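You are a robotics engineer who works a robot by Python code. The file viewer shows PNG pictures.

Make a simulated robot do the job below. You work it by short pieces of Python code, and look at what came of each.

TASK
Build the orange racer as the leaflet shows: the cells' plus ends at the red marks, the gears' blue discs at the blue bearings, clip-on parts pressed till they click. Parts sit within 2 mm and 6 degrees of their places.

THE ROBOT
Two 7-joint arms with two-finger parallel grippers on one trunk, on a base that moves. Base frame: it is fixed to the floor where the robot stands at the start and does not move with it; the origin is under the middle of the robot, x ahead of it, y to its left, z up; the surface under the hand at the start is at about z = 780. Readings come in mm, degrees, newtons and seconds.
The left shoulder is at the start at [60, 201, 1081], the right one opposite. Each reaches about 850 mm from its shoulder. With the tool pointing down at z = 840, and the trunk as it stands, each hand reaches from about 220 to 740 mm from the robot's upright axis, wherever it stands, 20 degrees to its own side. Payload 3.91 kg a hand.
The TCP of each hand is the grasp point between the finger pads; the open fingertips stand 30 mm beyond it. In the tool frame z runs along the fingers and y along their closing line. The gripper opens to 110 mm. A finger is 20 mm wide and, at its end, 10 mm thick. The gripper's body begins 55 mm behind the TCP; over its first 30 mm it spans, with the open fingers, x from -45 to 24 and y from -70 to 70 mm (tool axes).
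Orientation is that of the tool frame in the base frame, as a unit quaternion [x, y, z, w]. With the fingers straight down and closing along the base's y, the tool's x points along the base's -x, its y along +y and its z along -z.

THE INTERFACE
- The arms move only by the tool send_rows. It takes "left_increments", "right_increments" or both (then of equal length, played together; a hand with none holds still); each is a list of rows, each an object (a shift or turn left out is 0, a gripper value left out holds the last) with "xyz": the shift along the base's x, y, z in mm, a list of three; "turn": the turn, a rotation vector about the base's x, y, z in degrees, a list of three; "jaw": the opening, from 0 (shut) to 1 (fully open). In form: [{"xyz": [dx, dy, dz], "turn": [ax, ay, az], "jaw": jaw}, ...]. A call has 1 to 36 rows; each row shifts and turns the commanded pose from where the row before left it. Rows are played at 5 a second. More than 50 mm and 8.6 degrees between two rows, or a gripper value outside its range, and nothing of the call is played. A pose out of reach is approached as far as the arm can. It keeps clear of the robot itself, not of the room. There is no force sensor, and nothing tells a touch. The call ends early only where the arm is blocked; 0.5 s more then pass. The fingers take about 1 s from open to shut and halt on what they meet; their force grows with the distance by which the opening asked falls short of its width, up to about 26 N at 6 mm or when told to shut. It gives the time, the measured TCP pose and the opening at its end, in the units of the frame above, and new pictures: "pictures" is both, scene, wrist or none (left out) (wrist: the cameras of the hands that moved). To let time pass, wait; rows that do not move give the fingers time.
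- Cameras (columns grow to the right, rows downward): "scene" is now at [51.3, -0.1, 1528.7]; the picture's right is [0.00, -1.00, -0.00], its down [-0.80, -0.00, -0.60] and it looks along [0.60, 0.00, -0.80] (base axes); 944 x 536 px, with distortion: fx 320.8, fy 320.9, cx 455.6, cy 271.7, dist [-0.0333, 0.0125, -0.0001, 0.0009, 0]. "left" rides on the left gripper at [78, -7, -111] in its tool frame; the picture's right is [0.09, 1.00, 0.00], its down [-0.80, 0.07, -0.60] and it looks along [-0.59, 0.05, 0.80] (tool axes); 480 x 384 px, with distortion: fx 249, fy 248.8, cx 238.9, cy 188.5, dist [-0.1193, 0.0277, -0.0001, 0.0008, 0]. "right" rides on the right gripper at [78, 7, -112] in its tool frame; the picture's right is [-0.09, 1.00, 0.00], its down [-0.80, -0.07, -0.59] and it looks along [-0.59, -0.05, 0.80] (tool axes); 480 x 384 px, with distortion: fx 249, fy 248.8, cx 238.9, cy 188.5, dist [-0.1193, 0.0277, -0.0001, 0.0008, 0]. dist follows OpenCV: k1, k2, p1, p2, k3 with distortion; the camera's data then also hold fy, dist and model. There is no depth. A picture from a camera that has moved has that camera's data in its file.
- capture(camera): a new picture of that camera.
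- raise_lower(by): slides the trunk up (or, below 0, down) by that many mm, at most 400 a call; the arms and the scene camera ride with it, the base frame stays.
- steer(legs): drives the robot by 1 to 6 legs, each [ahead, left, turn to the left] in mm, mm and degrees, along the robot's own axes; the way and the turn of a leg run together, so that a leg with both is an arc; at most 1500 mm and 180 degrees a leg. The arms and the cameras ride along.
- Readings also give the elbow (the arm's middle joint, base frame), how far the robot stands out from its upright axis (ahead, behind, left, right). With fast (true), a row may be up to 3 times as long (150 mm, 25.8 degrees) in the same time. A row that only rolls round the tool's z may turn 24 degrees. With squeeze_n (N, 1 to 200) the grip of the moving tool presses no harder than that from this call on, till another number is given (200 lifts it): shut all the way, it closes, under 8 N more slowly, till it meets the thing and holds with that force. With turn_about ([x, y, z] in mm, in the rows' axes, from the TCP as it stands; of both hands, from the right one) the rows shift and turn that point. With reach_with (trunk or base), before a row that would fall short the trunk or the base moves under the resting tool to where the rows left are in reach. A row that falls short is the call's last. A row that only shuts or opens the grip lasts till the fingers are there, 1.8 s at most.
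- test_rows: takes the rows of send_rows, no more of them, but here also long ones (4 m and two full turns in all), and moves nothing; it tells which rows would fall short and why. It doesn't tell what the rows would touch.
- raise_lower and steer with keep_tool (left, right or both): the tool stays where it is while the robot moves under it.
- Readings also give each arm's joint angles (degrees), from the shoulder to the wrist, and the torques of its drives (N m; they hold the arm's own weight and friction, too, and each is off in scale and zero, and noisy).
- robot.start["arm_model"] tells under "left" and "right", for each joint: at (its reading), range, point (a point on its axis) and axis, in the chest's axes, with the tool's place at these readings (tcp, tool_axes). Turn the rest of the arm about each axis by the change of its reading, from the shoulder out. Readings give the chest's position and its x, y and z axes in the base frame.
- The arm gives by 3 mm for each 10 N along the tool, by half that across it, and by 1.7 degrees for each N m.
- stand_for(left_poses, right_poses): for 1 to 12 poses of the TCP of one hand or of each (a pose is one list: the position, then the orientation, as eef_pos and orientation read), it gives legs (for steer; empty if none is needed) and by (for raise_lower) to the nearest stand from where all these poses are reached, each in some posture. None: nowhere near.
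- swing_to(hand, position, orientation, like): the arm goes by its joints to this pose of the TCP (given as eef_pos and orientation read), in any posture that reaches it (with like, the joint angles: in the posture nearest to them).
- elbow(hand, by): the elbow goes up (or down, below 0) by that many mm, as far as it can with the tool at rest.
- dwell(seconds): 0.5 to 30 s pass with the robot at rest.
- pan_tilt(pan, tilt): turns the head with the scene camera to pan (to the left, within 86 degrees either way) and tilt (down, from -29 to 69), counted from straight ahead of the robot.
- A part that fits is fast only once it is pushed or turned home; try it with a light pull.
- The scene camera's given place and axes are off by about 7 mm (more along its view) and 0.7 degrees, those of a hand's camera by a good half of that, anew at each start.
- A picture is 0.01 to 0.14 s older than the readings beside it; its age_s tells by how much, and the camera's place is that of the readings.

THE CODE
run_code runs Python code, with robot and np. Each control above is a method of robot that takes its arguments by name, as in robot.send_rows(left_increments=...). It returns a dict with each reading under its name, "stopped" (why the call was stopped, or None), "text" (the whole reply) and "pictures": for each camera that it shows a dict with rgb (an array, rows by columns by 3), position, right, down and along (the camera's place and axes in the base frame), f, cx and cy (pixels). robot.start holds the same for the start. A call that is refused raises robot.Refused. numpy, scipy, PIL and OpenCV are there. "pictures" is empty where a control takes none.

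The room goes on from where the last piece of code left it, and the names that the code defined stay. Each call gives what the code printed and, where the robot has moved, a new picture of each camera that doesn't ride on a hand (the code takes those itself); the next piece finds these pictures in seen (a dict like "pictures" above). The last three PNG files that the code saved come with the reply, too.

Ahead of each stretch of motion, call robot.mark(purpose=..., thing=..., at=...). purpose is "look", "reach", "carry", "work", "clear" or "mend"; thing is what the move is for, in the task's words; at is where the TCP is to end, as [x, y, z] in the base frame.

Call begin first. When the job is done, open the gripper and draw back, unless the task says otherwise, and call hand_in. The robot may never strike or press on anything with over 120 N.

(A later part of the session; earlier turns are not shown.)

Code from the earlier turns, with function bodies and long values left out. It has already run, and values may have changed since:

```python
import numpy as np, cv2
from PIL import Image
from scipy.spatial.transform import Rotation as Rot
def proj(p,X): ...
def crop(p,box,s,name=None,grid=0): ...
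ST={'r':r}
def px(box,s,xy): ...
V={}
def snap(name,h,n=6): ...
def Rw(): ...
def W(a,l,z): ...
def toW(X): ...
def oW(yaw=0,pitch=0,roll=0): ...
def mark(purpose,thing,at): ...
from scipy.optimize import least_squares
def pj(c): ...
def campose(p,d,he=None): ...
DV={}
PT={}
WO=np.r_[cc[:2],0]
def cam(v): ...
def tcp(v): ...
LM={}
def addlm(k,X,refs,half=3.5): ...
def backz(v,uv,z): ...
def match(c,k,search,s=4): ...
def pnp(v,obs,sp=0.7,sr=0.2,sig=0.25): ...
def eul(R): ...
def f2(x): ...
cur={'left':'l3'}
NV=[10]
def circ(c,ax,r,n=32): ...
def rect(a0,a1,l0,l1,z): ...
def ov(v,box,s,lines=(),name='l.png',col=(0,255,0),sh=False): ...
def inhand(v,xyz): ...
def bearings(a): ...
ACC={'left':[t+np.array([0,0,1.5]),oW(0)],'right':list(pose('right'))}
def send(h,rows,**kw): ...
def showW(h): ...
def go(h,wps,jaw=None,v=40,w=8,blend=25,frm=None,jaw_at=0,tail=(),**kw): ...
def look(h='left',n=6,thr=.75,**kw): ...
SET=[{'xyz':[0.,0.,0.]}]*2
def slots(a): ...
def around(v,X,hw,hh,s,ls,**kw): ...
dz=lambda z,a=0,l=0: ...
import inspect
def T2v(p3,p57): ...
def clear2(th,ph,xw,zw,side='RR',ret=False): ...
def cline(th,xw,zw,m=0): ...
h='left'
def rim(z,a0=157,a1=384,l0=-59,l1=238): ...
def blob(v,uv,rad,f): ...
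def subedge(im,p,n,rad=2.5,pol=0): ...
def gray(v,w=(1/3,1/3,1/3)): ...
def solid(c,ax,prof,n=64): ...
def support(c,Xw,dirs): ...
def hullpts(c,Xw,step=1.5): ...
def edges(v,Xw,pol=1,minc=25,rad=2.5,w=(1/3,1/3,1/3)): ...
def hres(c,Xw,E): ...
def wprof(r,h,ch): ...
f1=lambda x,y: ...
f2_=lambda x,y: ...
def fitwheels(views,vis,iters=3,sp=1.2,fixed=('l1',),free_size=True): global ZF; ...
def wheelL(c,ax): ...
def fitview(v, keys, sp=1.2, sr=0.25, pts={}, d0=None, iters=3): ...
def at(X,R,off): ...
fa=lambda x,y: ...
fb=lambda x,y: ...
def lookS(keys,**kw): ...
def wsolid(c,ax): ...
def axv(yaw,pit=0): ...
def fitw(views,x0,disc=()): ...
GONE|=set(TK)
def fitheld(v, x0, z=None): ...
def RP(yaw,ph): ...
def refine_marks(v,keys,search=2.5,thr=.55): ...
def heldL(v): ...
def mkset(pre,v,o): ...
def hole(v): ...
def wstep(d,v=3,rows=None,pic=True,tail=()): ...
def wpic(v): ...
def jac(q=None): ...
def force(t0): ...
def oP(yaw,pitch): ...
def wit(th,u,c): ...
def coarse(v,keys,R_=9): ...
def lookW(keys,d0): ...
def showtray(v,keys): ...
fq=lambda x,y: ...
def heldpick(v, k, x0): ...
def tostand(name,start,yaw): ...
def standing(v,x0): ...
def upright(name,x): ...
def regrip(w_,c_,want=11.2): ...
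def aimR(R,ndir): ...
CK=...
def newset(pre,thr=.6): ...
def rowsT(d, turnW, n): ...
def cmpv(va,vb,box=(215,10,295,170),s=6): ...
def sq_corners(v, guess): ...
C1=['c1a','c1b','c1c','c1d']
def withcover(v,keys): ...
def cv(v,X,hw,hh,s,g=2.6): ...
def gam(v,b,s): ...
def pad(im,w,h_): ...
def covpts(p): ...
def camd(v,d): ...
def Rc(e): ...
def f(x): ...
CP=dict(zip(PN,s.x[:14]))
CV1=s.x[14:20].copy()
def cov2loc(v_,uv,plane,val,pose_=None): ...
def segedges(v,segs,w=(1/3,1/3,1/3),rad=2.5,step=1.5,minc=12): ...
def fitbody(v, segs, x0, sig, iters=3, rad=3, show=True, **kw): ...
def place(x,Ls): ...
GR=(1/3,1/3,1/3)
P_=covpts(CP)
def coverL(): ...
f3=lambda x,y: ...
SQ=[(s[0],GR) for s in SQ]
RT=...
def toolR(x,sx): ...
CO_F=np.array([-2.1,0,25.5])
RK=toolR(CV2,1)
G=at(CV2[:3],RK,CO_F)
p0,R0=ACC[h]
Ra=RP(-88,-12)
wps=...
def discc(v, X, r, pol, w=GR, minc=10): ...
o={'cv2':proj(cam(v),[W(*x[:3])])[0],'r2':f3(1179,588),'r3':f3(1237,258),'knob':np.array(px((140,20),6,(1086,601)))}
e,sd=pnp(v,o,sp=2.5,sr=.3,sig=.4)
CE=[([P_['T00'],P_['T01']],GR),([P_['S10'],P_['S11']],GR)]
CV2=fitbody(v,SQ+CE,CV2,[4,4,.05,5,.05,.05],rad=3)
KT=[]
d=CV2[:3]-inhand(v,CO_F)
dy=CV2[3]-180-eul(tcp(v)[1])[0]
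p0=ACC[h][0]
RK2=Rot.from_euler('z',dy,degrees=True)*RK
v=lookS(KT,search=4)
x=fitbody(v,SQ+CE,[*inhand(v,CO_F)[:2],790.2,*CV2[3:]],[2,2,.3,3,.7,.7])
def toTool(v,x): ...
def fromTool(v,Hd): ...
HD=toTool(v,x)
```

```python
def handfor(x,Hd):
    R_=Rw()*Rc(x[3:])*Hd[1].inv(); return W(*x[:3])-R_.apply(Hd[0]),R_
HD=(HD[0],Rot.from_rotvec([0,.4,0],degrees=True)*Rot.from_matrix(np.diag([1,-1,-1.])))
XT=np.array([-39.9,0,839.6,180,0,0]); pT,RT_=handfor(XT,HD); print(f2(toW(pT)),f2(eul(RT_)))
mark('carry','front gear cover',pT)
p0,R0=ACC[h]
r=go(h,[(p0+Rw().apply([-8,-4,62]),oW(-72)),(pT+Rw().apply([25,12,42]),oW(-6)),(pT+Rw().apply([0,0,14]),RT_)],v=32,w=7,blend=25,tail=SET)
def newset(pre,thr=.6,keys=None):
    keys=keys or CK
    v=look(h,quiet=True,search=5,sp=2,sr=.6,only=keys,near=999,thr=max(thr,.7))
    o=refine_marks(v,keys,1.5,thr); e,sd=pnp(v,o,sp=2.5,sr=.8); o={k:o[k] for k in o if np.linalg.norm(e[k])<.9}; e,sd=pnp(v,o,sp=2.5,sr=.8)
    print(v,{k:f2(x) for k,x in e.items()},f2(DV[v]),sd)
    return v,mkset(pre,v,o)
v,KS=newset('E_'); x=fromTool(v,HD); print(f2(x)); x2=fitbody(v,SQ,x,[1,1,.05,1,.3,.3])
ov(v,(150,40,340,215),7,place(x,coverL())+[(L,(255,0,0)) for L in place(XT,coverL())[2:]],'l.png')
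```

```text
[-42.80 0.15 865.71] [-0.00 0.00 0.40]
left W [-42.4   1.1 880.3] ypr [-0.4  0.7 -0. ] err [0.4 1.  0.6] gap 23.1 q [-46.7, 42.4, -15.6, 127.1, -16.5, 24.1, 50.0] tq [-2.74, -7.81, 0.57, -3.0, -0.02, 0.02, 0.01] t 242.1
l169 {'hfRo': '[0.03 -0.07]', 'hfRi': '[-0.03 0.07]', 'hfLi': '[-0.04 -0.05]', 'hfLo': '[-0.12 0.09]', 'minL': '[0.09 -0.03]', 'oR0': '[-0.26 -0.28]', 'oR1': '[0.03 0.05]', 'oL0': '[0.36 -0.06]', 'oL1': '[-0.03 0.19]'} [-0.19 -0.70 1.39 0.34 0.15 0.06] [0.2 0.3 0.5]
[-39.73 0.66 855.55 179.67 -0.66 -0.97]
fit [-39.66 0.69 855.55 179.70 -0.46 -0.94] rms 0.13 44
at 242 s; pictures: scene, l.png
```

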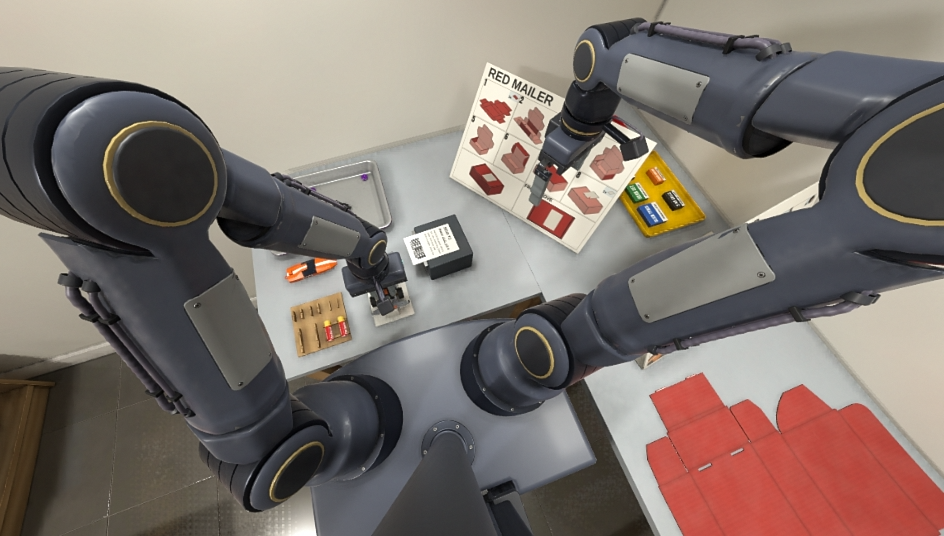

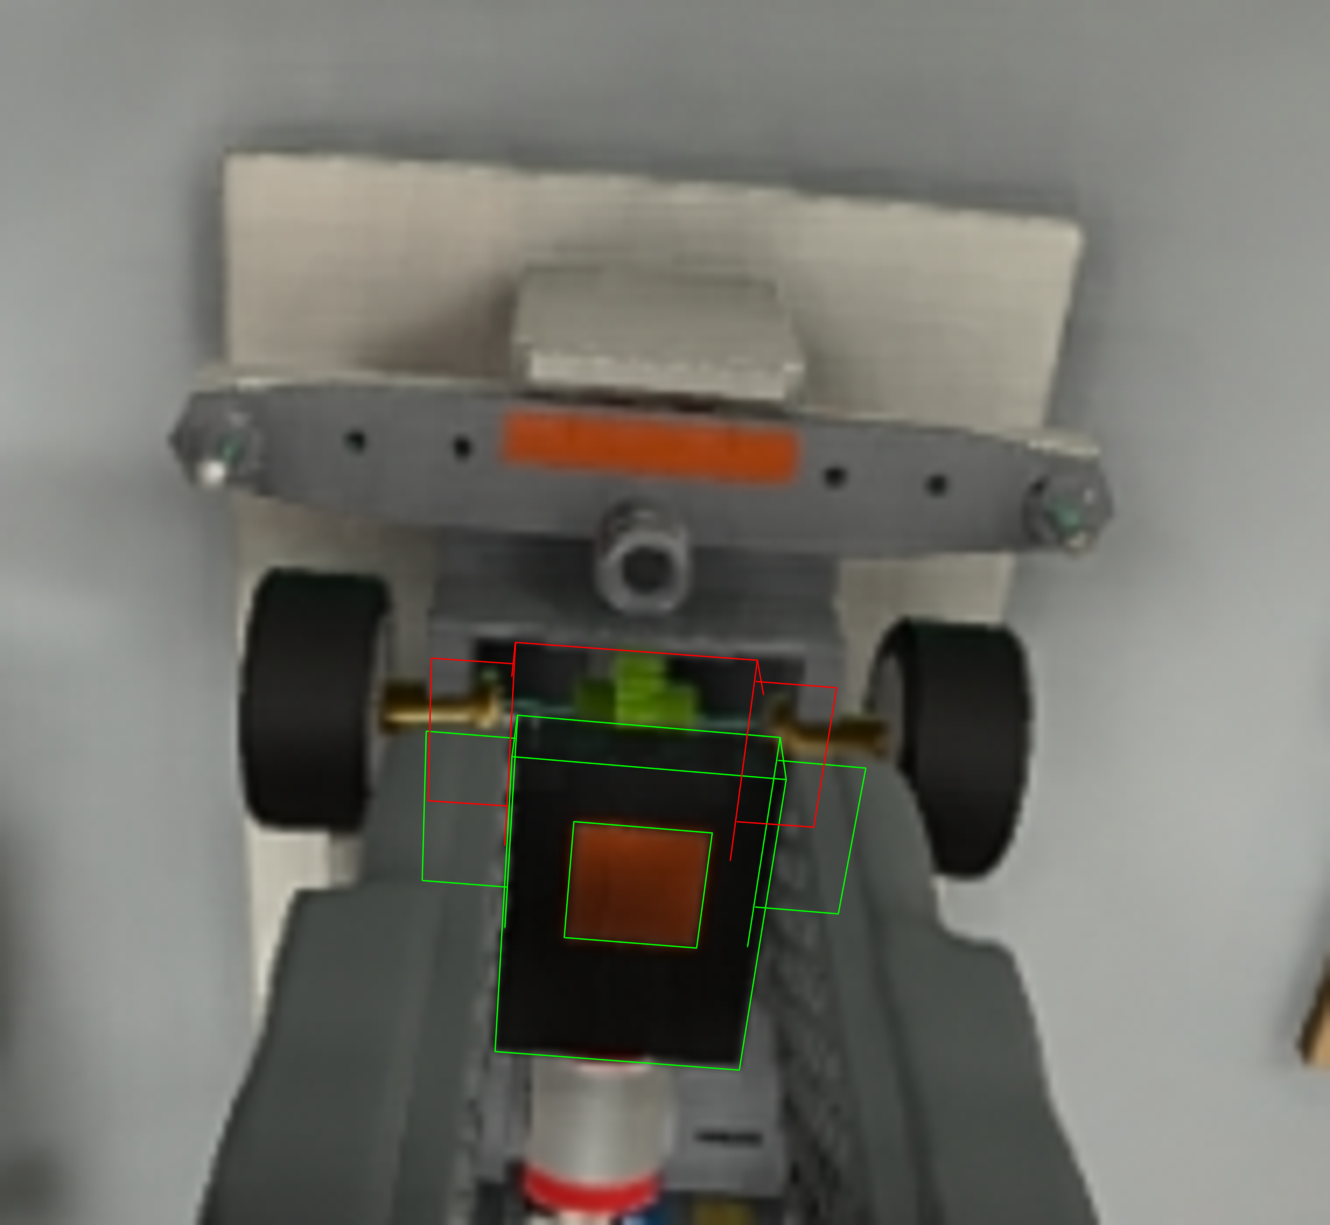

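```python
FX=['sfR','stR','stL','plfR','plfL','brR','bfR','plrL']
CHP=np.zeros(3)   # chassis shift (a,l,yaw) in its stand
def look2(keys,fx=FX,thr=.7,search=4,v=None,show=True):
    global CHP
    if v is None:
        NV[0]+=1; v='l'+str(NV[0]); snap(v,h,6); cur[h]=v; DV[v]=np.zeros(6)
    p=V[v]; dW=np.zeros(6); ch=CHP.copy()
    def chX(X,ch): return WO+Rw().apply(Rot.from_euler('z',ch[2],degrees=True).apply(toW(X))+[ch[0],ch[1],0])
    def dvC(d,ch):
        t=p['tcp']+d[:3]; Rz=Rot.from_euler('z',-ch[2],degrees=True); tc=WO+Rw().apply(Rz.apply(toW(t)-[ch[0],ch[1],0]))
        return np.r_[tc-p['tcp'],(Rz*Rot.from_rotvec(d[3:],degrees=True)).as_rotvec(degrees=True)]
    for sr_ in (search,1.2):
        oc={};of={}
        c=camd(v,dvC(dW,ch))
        for k in keys:
            m=match(c,k,sr_)
            if m is not None and m[1]>thr: oc[k]=m[0]
        c=camd(v,dW)
        for k in fx:
            m=match(c,k,sr_)
            if m is not None and m[1]>.8: of[k]=m[0]
        Xc=np.array([LM[k]['X'] for k in oc]).reshape(-1,3);Xf=np.array([LM[k]['X'] for k in of]).reshape(-1,3);U=np.array(list(oc.values())+list(of.values())).reshape(-1,2)
        sg=np.r_[np.full(len(oc),.25),np.full(len(of),.45)][:,None]
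        def e(x):
            t,R_=campose(p,x[:6]); return pj(R_.inv().apply(np.vstack([chX(Xc,x[6:]),Xf])-t))-U
        def f(x,rob):
            r=e(x)/sg; n2=(r**2).sum(1,keepdims=True); r=r*np.sqrt(np.log1p(n2/rob**2)*rob**2/(n2+1e-12))
            return np.r_[r.ravel(),(x[:3]-[0,0,-.5])/1.1,x[3:6]/.25,x[6:]/[.8,.8,1.]]
        s=least_squares(f,np.r_[dW,ch],args=(6,)); s=least_squares(f,s.x,args=(2,)); dW=s.x[:6];ch=s.x[6:]
    CHP=ch; DV[v]=dvC(dW,ch); E=e(s.x); ks=list(oc)+list(of); p['obs']={k:u for k,u,x_ in zip(ks,U,E) if np.linalg.norm(x_)<.9}
    t=p['tcp']+dW[:3]; p['err']=np.r_[toW(t)-toW(ACC[h][0]),0,0,0]
    if show: print(v,'n',len(oc),len(of),'bad',[k for k in ks if k not in p['obs']],'d',f2(dW),'chassis',f2(ch),'err',f2(p['err'][:3]),'sdz',round(float(np.sqrt(np.linalg.inv(s.jac.T@s.jac)[2,2])),2))
    return v
CK=['hrRo','hrRi','hrLi','hrLo','hfRo','hfRi','hfLi','hfLo','plusL','plusR','minL','minR','redL','redR','oR0','oR1','oL0','oL1']
v=look2(CK,v=v); x=fromTool(v,HD); print(f2(x))
def pstep(XT,z,gain=.9,rot=True,v_=3.5,keys=None,extra=(0,0),show=True,tail=SET[:1]):
    x=fromTool(cur[h],HD); d=np.r_[(XT[:2]-x[:2])*gain+extra,z-x[2]]
    dR=Rc(XT[3:])*Rc(x[3:]).inv() if rot else Rot.identity(); dRb=Rw()*dR*Rw().inv()
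    off=ACC[h][1].apply(HD[0]); lat=Rw().apply([d[0],d[1],0])+off-dRb.apply(off)
    n=max(1,int(np.ceil(abs(d[2])/v_))); n1=max(1,(n+1)//2); rv=dRb.as_rotvec(degrees=True)
    wz=np.linspace(1.3,.7,n); wz/=wz.sum()
    rows=[{'xyz':[float(a) for a in lat*(i<n1)/n1+[0,0,d[2]*wz[i]]],'turn':[float(a) for a in rv*(i<n1)/n1]} for i in range(n)]
    send(h,rows+list(tail)); v=look2(keys or CK,show=show); y=fromTool(v,HD)
    print('cmd',f2(d),'got',f2(y[:3]-x[:3]),'now',f2(y),'gap',V[v]['gap'],'tq',ST['r'][h+'_joint torques']); return y
y=pstep(XT,844.5); v=cur[h]
ov(v,(170,60,320,200),8,place(y,coverL())+[(L,(255,0,0)) for L in place(XT,coverL())[2:]],'l.png')
```

```text
l169 n 9 3 bad [] d [0.12 -0.68 0.97 -0.09 0.03 -0.01] chassis [0.40 -0.25 0.01] err [0.77 0.36 1.57] sdz 0.38
[-39.72 0.88 855.15 179.58 -0.40 -0.60]
l170 n 9 3 bad [] d [-0.38 -1.42 0.90 -0.09 0.04 -0.06] chassis [0.49 0.02 0.14] err [-0.71 0.65 0.56] sdz 0.34
cmd [-0.17 -0.79 -10.65] got [-1.66 -0.69 -11.64] now [-41.37 0.19 843.50 179.86 0.16 0.00] gap 23.1 tq [-2.96, -6.77, 0.02, -1.86, -0.01, 0.01, 0.05]
at 243 s; pictures: scene, l.png
```

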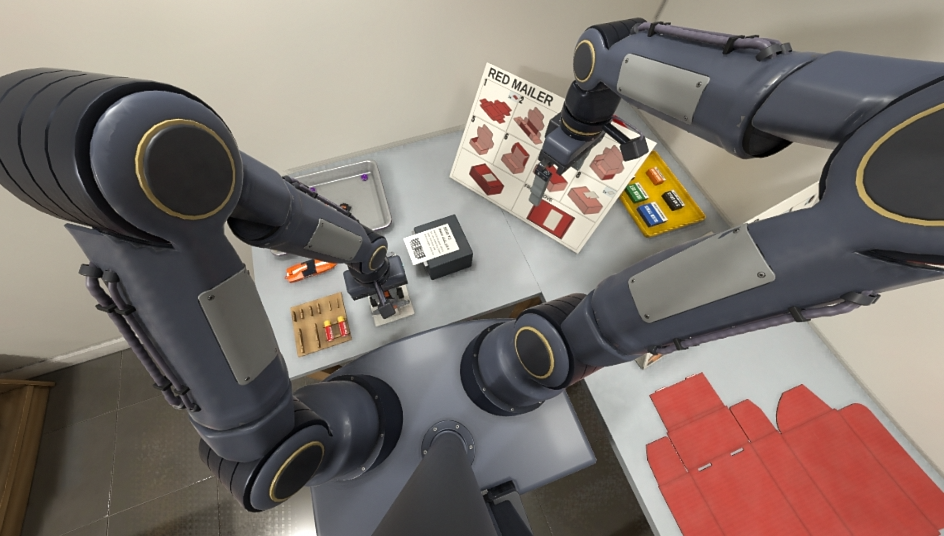

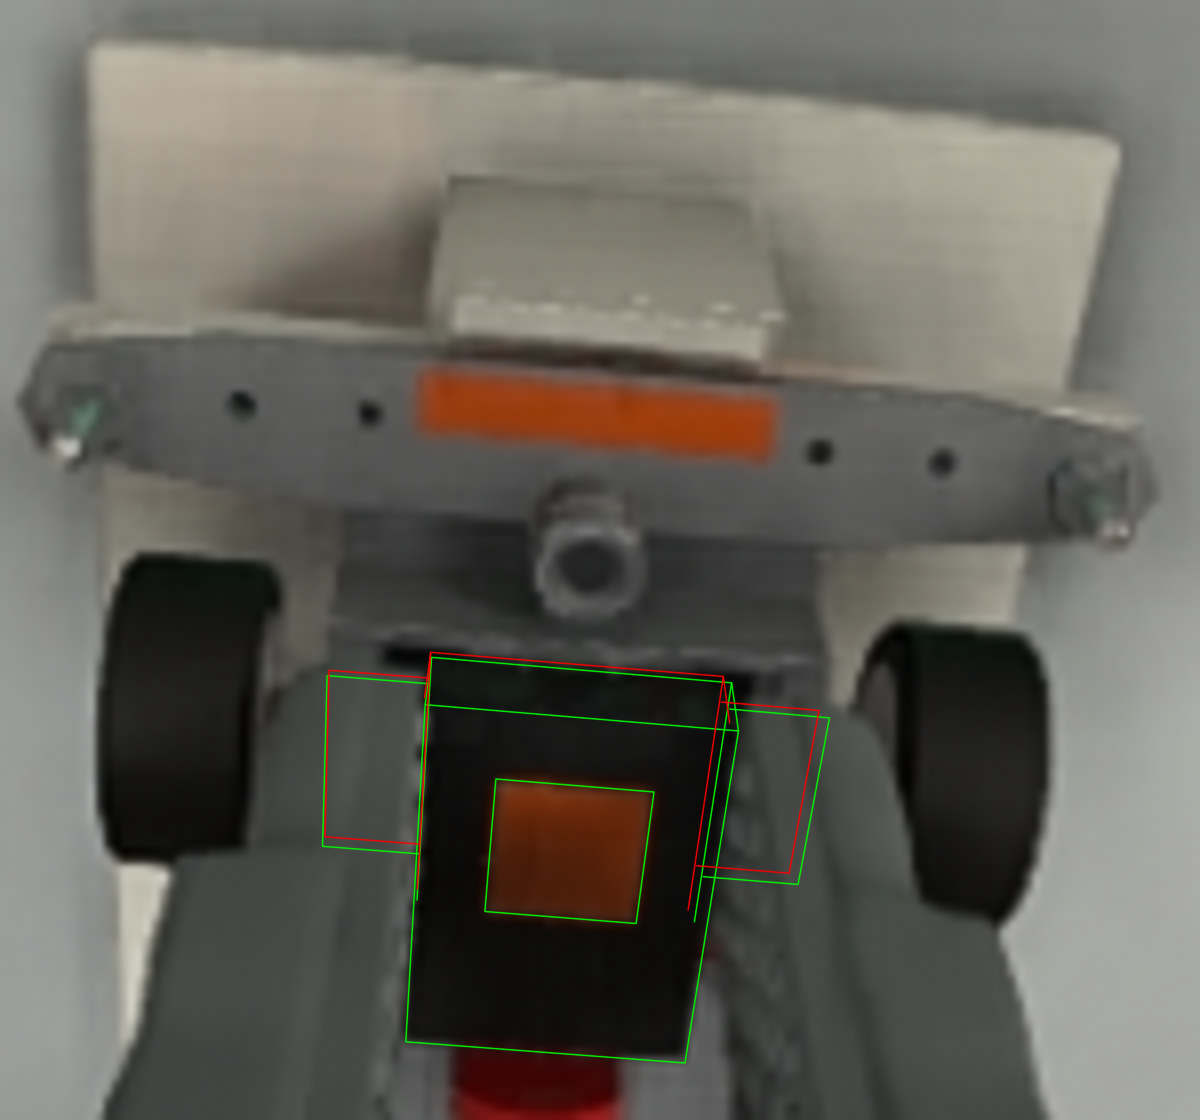

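```python
y=pstep(XT,842.7,rot=False)
if np.abs(y[:2]-XT[:2]).max()<.55:
    TQ0=ST['r']['left_joint torques']; y=pstep(XT,839.2,rot=False,v_=1.5); print(force(TQ0))
v=cur[h]; ov(v,(170,60,320,200),8,place(y,coverL())+[(L,(255,0,0)) for L in place(XT,coverL())[2:]],'l.png')
```

```text
l171 n 9 3 bad [] d [-0.24 -1.40 0.98 -0.10 -0.04 -0.05] chassis [0.63 0.14 0.19] err [-1.77 0.82 1.45] sdz 0.34
cmd [1.33 -0.17 -0.80] got [-0.01 -0.05 0.06] now [-41.38 0.14 843.57 179.82 -0.12 -0.07] gap 23.1 tq [-2.38, -6.89, -0.49, -2.85, -0.13, -0.44, 0.06]
at 244 s; pictures: scene, l.png
```

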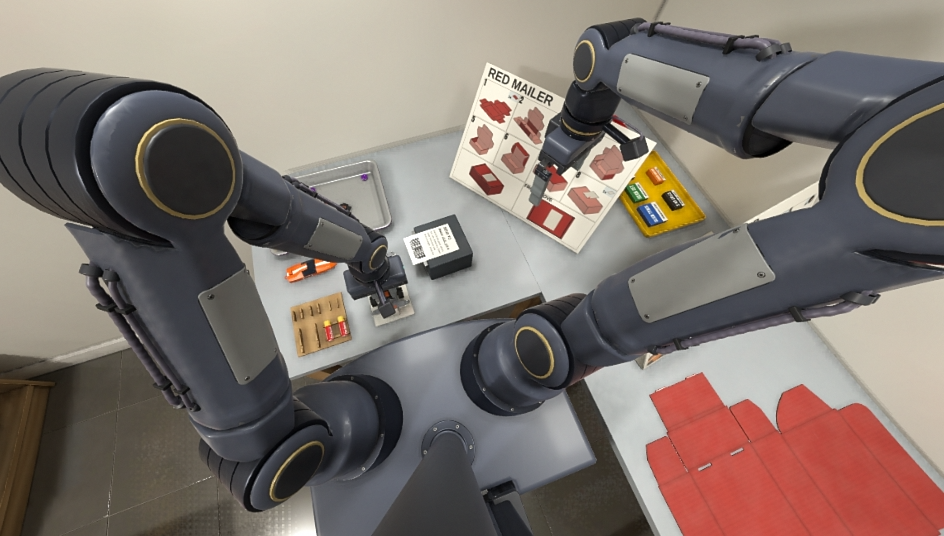

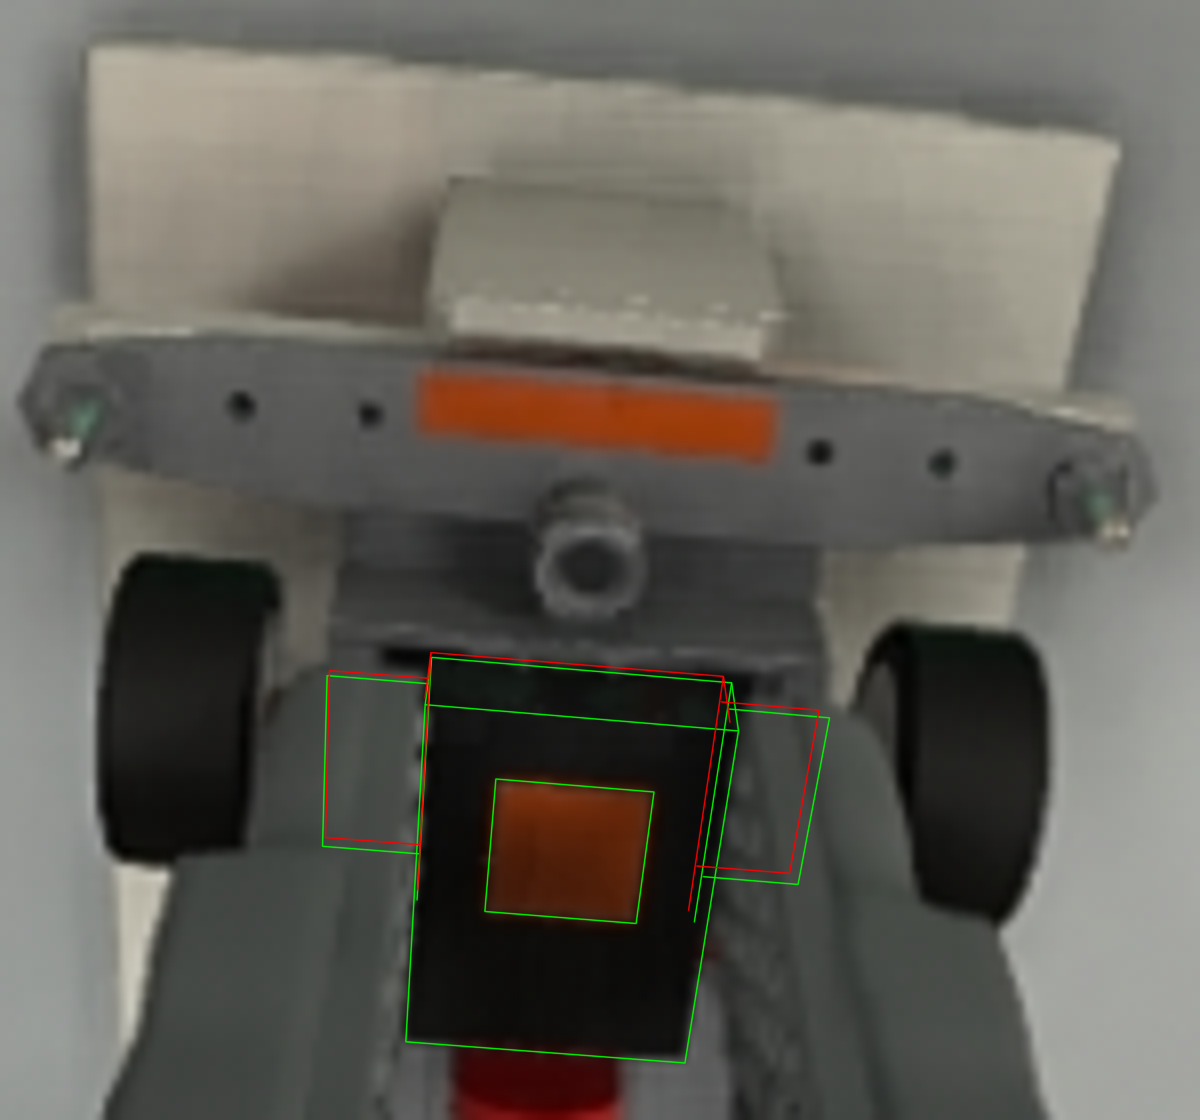

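```python
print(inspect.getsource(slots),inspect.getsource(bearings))
def walls(zt=831.7):
    o=[]
    for sa in(1,-1):
        for sl in(1,-1): o+=[rect(sa*30.5,sa*38.6,sl*16,sl*20,zt),rect(sa*45.4,sa*53.6,sl*16,sl*20,zt)]
        o.append(rect(sa*52.2,sa*53.6,-20,20,zt))
    return o
ims=[around(v_,(-42,0,831),38,55,7,walls()) for v_ in('l131','l160','l102')]
Image.fromarray(np.hstack(ims)).save('l.png')
```

```text
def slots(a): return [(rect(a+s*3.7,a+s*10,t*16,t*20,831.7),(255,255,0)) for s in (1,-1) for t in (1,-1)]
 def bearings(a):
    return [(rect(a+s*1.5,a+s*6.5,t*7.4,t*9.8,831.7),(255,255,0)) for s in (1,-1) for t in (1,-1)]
at 244 s; pictures: l.png
```

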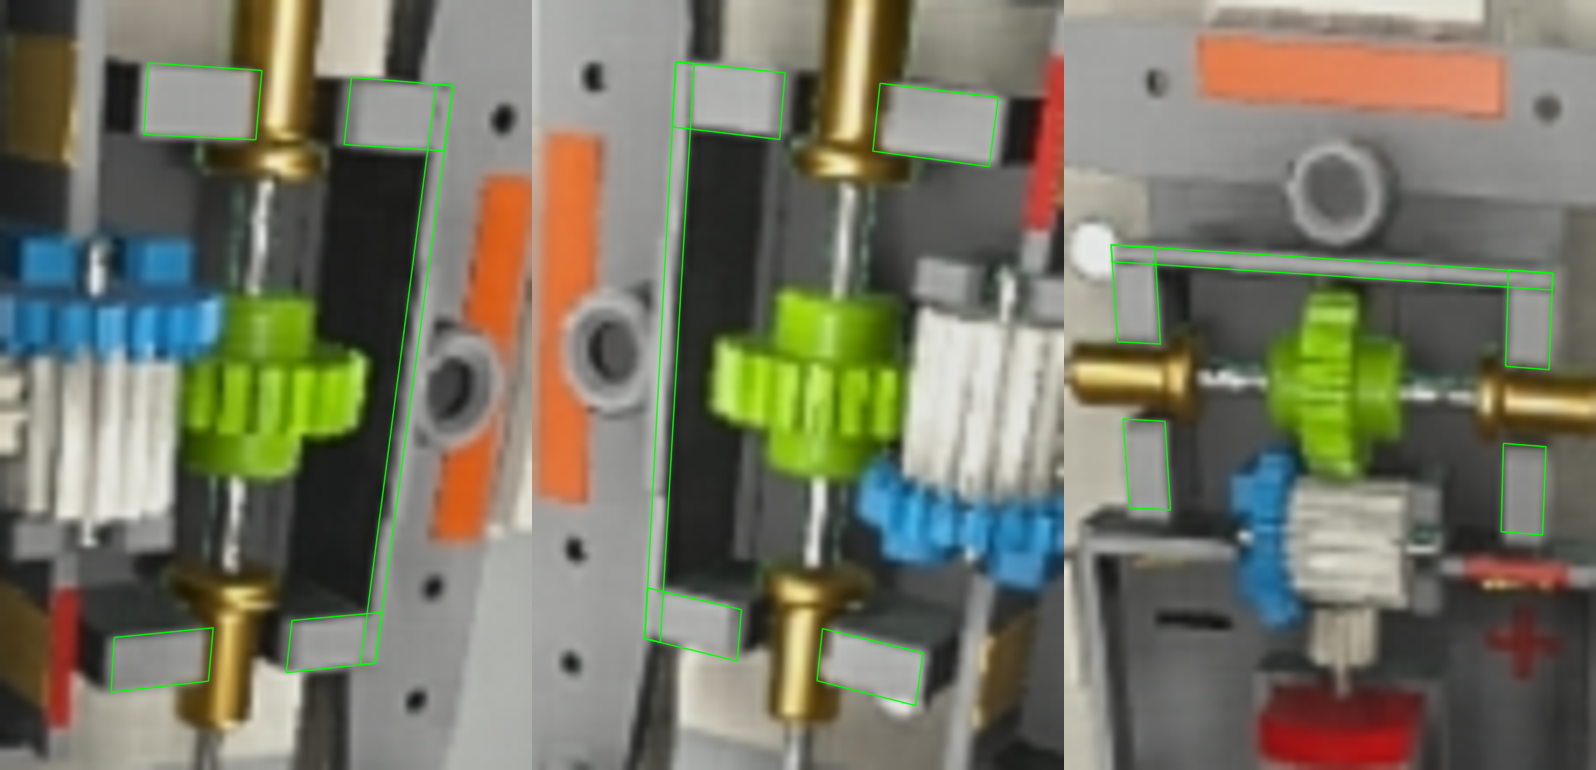

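```python
print([ (v_,f2(DV[v_][:3])) for v_ in ['l84','l85','l88','l90','l95','l100','l101','l102','l169','l170','l171']])
for v_ in ('l168','l169','l170','l171'):
    x=fromTool(v_,HD); y=fitbody(v_,SQ+[([P_['T00'],P_['T01']],GR)],x,[3,3,3,1,.3,.3],show=False); print(v_,f2(y-x))
x=fitbody('l166',SQ+CE,CV2,[3,3,3,1,.3,.3]); print(CV2)
x=fitbody('l166',SQ,CV2,[3,3,3,1,.3,.3])
for v_ in ('l121','l138','l151'): x=fitbody(v_,SQ,CV1,[3,3,3,1,.3,.3],show=False); print(f2(x-CV1))
Image.fromarray(np.hstack([gam('l171',(195,125,295,205),8),gam('l168',(195,125,295,205),8)])).save('l.png')
```

```text
[('l84', '[-0.46 0.66 -0.33]'), ('l85', '[-0.26 -0.36 0.24]'), ('l88', '[-0.53 0.15 1.00]'), ('l90', '[-1.11 0.26 0.40]'), ('l95', '[-1.65 0.23 -0.33]'), ('l100', '[-0.50 -1.90 0.19]'), ('l101', '[0.45 -1.81 0.16]'), ('l102', '[0.19 0.19 0.05]'), ('l169', '[-0.17 -0.30 0.97]'), ('l170', '[-0.81 -1.18 0.90]'), ('l171', '[-0.83 -1.19 0.98]')]
l168 [0.14 -0.45 -1.00 0.29 -0.00 0.08]
l169 [0.47 0.07 -0.75 0.31 -0.01 0.08]
l170 [0.73 0.07 -1.18 0.17 -0.13 0.06]
l171 [0.72 0.06 -1.18 0.08 -0.12 0.06]
fit [227.89 132.61 789.21 99.85 -6.46 0.03] rms 0.11 81
[227.8 133.  790.2  99.8  -6.2  -0. ]
fit [227.76 132.98 790.32 99.55 -6.19 -0.00] rms 0.08 39
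[0.19 0.12 0.13 0.37 -0.47 -0.01]
[0.10 0.04 0.20 0.19 -0.07 0.19]
[-0.66 0.86 1.10 0.25 -0.01 -0.27]
at 244 s; pictures: l.png
```

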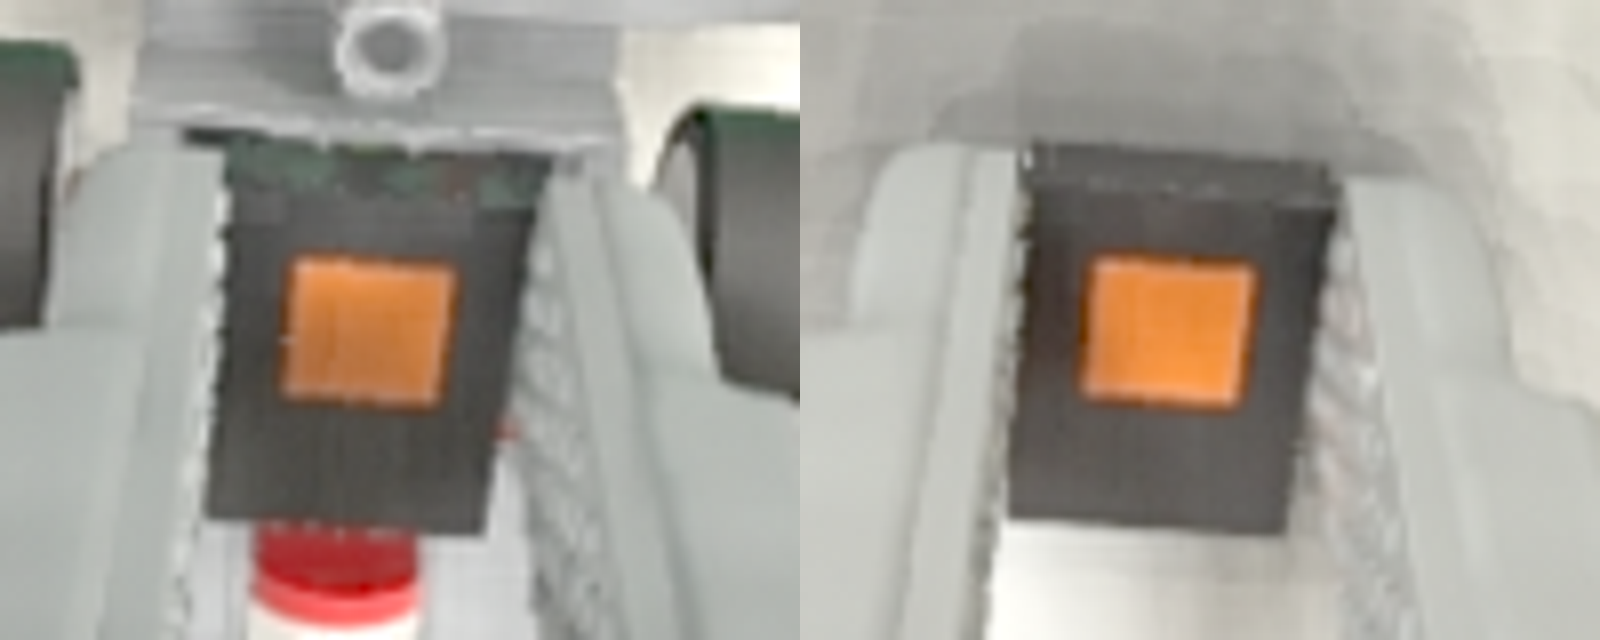

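```python
HD=(HD[0]+[-.65,0,1.1],HD[1])
send(h,[dz(2.4,-.3,-.1),{'xyz':[0.,0,0]}]); v=look2(CK); y=fromTool(v,HD); print(f2(y),ST['r']['left_joint torques'])
if np.abs(y[:2]-XT[:2]).max()<.7:
    TQ0=ST['r']['left_joint torques']; y=pstep(XT,839.6,rot=False,v_=1.3); print(force(TQ0))
v=cur[h]; ov(v,(170,60,320,200),8,place(y,coverL())+[(L,(255,0,0)) for L in place(XT,coverL())[2:]],'l.png')
```

```text
l172 n 9 3 bad [] d [-0.22 -1.34 0.91 -0.02 -0.06 -0.11] chassis [0.71 0.27 0.05] err [-1.36 1.24 -0.82] sdz 0.35
[-40.75 0.20 842.59 179.90 -0.22 -0.02] [-2.5, -8.61, -0.51, -4.24, -0.22, -0.88, 0.02]
at 244 s; pictures: scene, l.png
```

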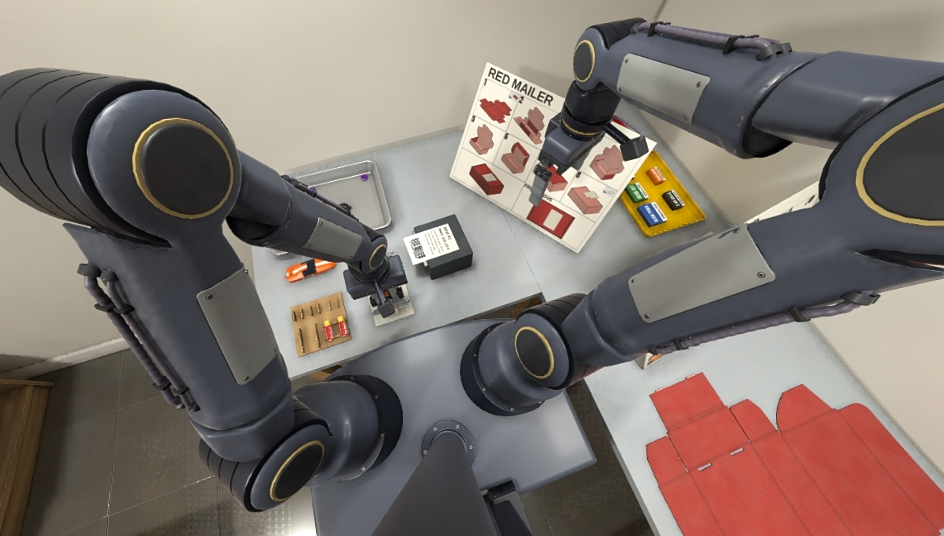

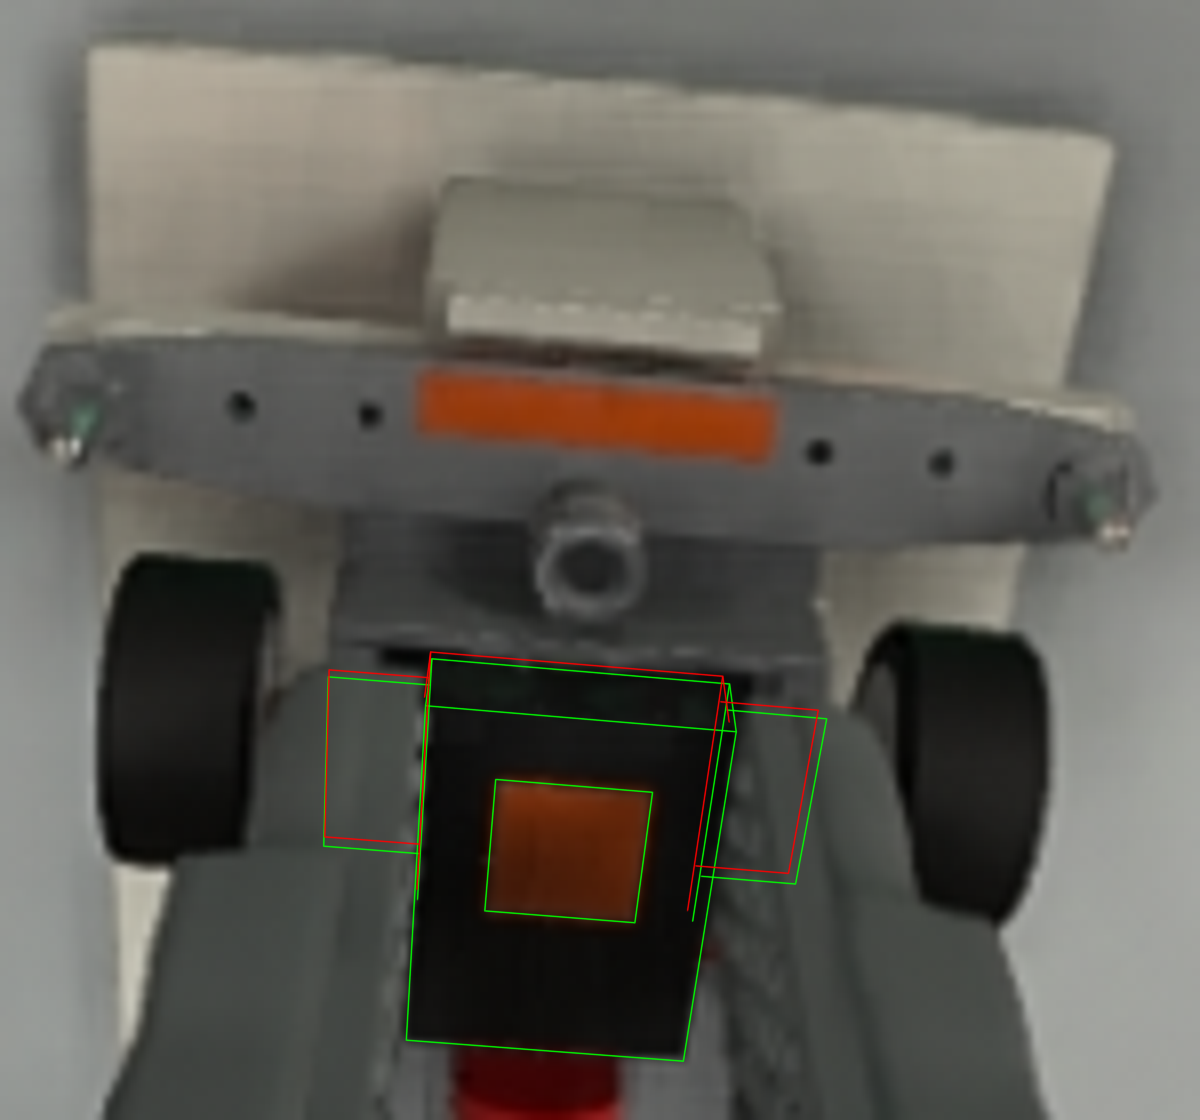

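```python
HD=(HD[0]+[-.85,0,1.5],HD[1]); CP={k_:a*1.012 for k_,a in CP.items()}; P_=covpts(CP); SQ=[([P_[C1[i]],P_[C1[(i+1)%4]]],GR) for i in range(4)]
mark('work','front gear cover',ACC[h][0]+[0,0,-3])
TQ0=[-2.74,-7.81,0.3,-3.0,-0.02,0.0,0.01]
send(h,[dz(-1.5,-1.1,-.2),dz(-2.2),dz(-2.0),{'xyz':[0.,0,0]}]); v=look2(CK); y=fromTool(v,HD); print(f2(y),ST['r']['left_joint torques'],force(TQ0))
y2=fitbody(v,SQ+[([P_['T00'],P_['T01']],GR)],y,[3,3,3,1,.3,.3])
ov(v,(170,60,320,200),8,place(y,coverL())+[(L,(255,0,0)) for L in place(XT,coverL())[2:]],'l.png')
```

```text
l173 n 9 3 bad ['oR0'] d [-0.31 -1.52 0.82 -0.10 0.05 -0.08] chassis [0.55 -0.04 0.14] err [-0.54 0.74 4.39] sdz 0.35
[-39.84 0.03 840.63 179.95 0.10 -0.32] [-2.99, -4.02, 0.83, -2.23, 0.11, -1.61, 0.12] [  1.8  -6.  -19.2]
fit [-39.42 0.23 840.10 179.94 -0.02 -0.29] rms 0.25 59
at 245 s; pictures: scene, l.png
```

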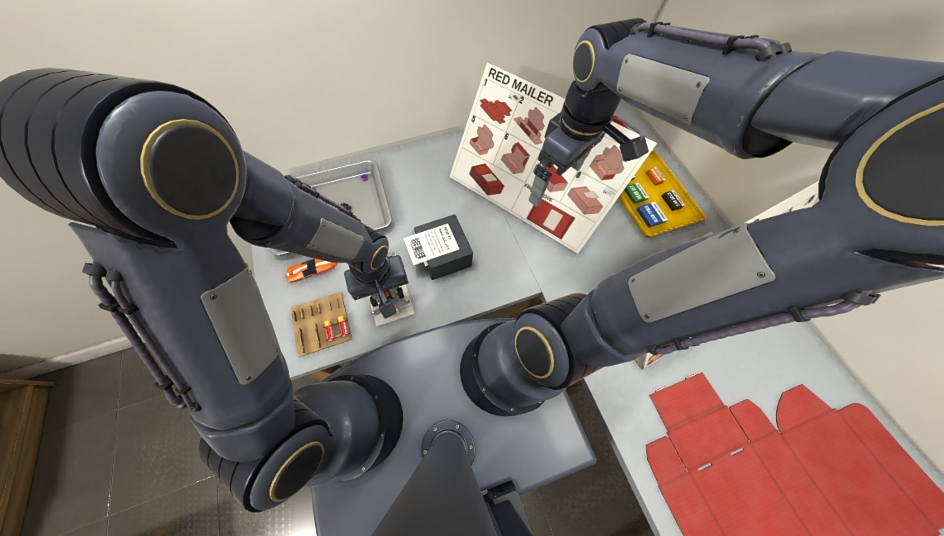

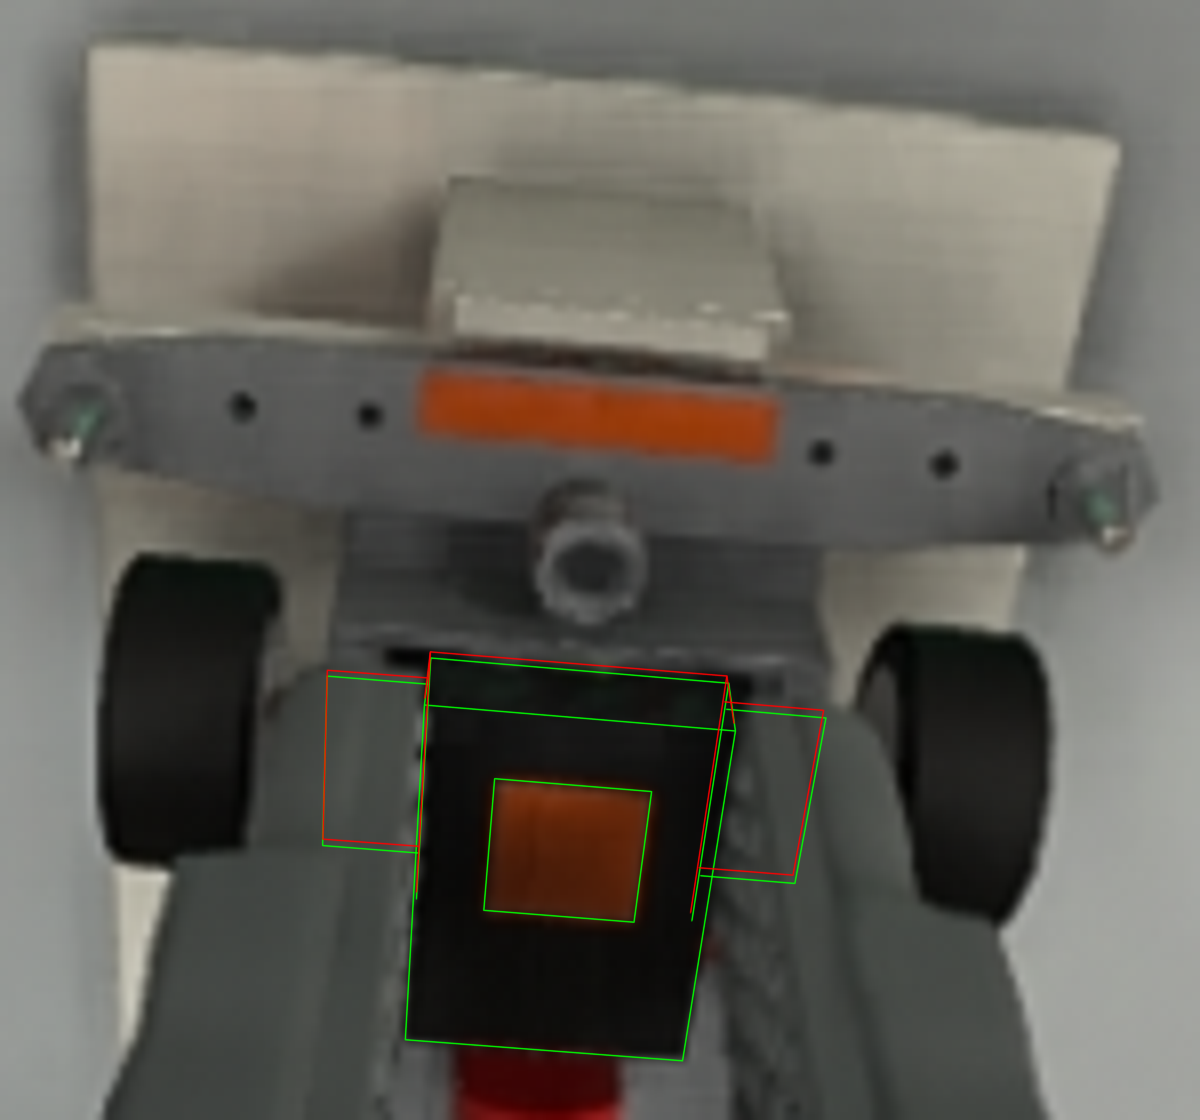

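```python
print(SET,XT,HD[0],HD[1].as_euler('ZYX',degrees=True),CK,CHP,TQ0)
```

```text
[{'xyz': [0.0, 0.0, 0.0]}, {'xyz': [0.0, 0.0, 0.0]}] [-39.9   0.  839.6 180.    0.    0. ] [-4.2 -0.1 28.7] [  0.    0.4 180. ] ['hrRo', 'hrRi', 'hrLi', 'hrLo', 'hfRo', 'hfRi', 'hfLi', 'hfLo', 'plusL', 'plusR', 'minL', 'minR', 'redL', 'redR', 'oR0', 'oR1', 'oL0', 'oL1'] [ 0.5 -0.   0.1] [-2.74, -7.81, 0.3, -3.0, -0.02, 0.0, 0.01]
at 245 s; pictures: none, as the robot has not moved
```

```python
print(CP,SQ,CE,CV1,RT)
ov('l173',(0,0,480,384),3,[],'l.png');
```

```text
{'x0': np.float64(-19.769431531016416), 'x1': np.float64(11.805915861477061), 'w': np.float64(11.762077499057263), 'f0': np.float64(-5.681493278722105), 'f1': np.float64(9.932445058531389), 'fw': np.float64(19.758250385061558), 'fz': np.float64(7.13554644428323), 's0': np.float64(-10.792804297546844), 'sz': np.float64(7.967362871512221), 'g0': np.float64(-14.58052196553225), 'go': np.float64(10.000180100604657), 'gi': np.float64(7.7311292450867475), 'gz': np.float64(7.9856136555317345), 'o': np.float64(6.057850675377201)} [([(np.float64(-6.057850675377201), np.float64(6.057850675377201), 0.15), (np.float64(6.057850675377201), np.float64(6.057850675377201), 0.15)], (0.3333333333333333, 0.3333333333333333, 0.3333333333333333)), ([(np.float64(6.057850675377201), np.float64(6.057850675377201), 0.15), (np.float64(6.057850675377201), np.float64(-6.057850675377201), 0.15)], (0.3333333333333333, 0.3333333333333333, 0.3333333333333333)), ([(np.float64(6.057850675377201), np.float64(-6.057850675377201), 0.15), (np.float64(-6.057850675377201), np.float64(-6.057850675377201), 0.15)], (0.3333333333333333, 0.3333333333333333, 0.3333333333333333)), ([(np.float64(-6.057850675377201), np.float64(-6.057850675377201), 0.15), (np.float64(-6.057850675377201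), np.float64(6.057850675377201), 0.15)], (0.3333333333333333, 0.3333333333333333, 0.3333333333333333))] [([(np.float64(-19.535011394284997), np.float64(-11.622606224364883), 0), (np.float64(-19.535011394284997), np.float64(11.622606224364883), 0)], (0.3333333333333333, 0.3333333333333333, 0.3333333333333333)), ([(np.float64(11.665924764305396), np.float64(-11.622606224364883), np.float64(-7.87288821295674)), (np.float64(11.665924764305396), np.float64(11.622606224364883), np.float64(-7.87288821295674))], (0.3333333333333333, 0.3333333333333333, 0.3333333333333333))] [262.9  53.1 790.2  54.4  -6.1  -0. ] {'r1': (199.8, 76, 788.5), 'r2': (351.2, 123.4, 788.5), 'r3': (320.9, 202.7, 788.3), 'r4': (351.9, -24.7, 788.5), 'knob': (270.8, 166.8, 789.3)}
at 245 s; pictures: l.png
```

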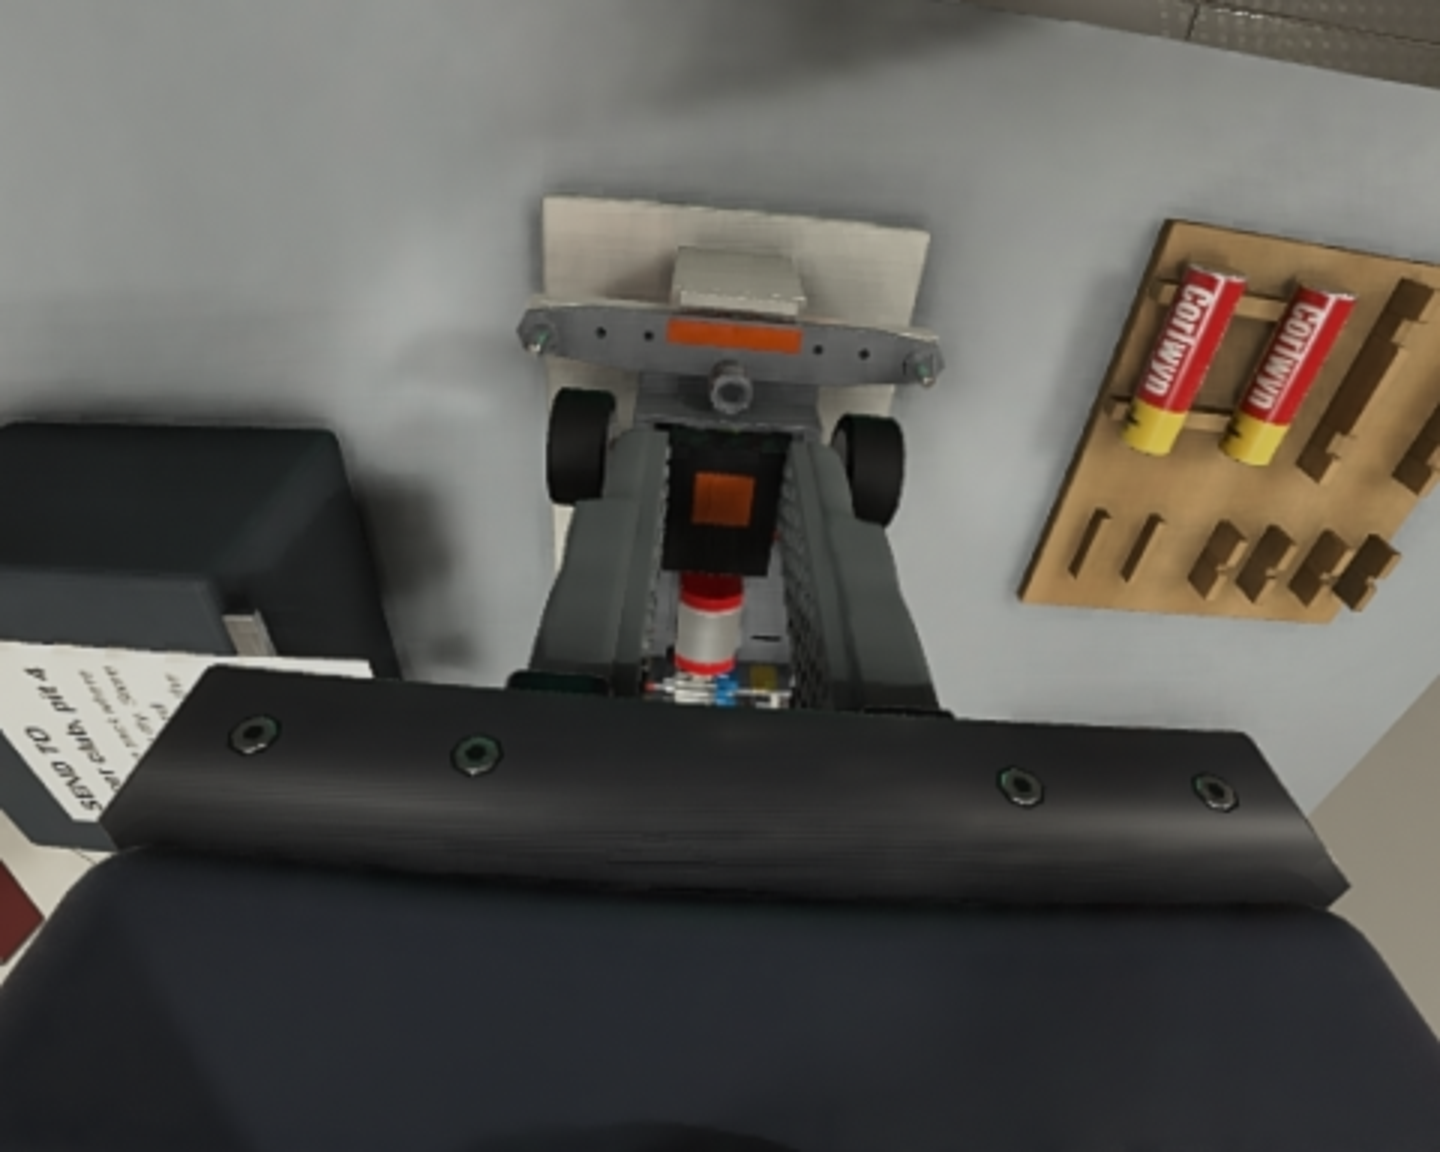

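```python
print(toW(ACC[h][0]),toW(tcp('l173')[0]),fromTool('l173',HD))
mark('work','front gear cover: light pull check',ACC[h][0]+[0,0,7.2])
send(h,[dz(3.2),dz(2.4),dz(1.6)]+SET[:1])
v=look2(CK); y=fromTool(v,HD); print(f2(y),f2(force(TQ0)),V[v]['gap'])
cmpv('l173',v,(170,60,320,240),4)
```

```text
[-43.2  -0.9 864.9] [-44.3   0.  869.3] [-39.8   0.  840.6 179.9   0.1  -0.3]
l174 n 8 3 bad [] d [0.25 -0.52 -1.29 0.03 -0.02 -0.11] chassis [0.75 -0.20 0.38] err [-0.44 0.35 -2.32] sdz 0.35
[-39.98 -0.02 841.12 179.70 0.02 -0.34] [1.67 -4.09 -1.15] 23.1
at 246 s; pictures: scene, l.png
```

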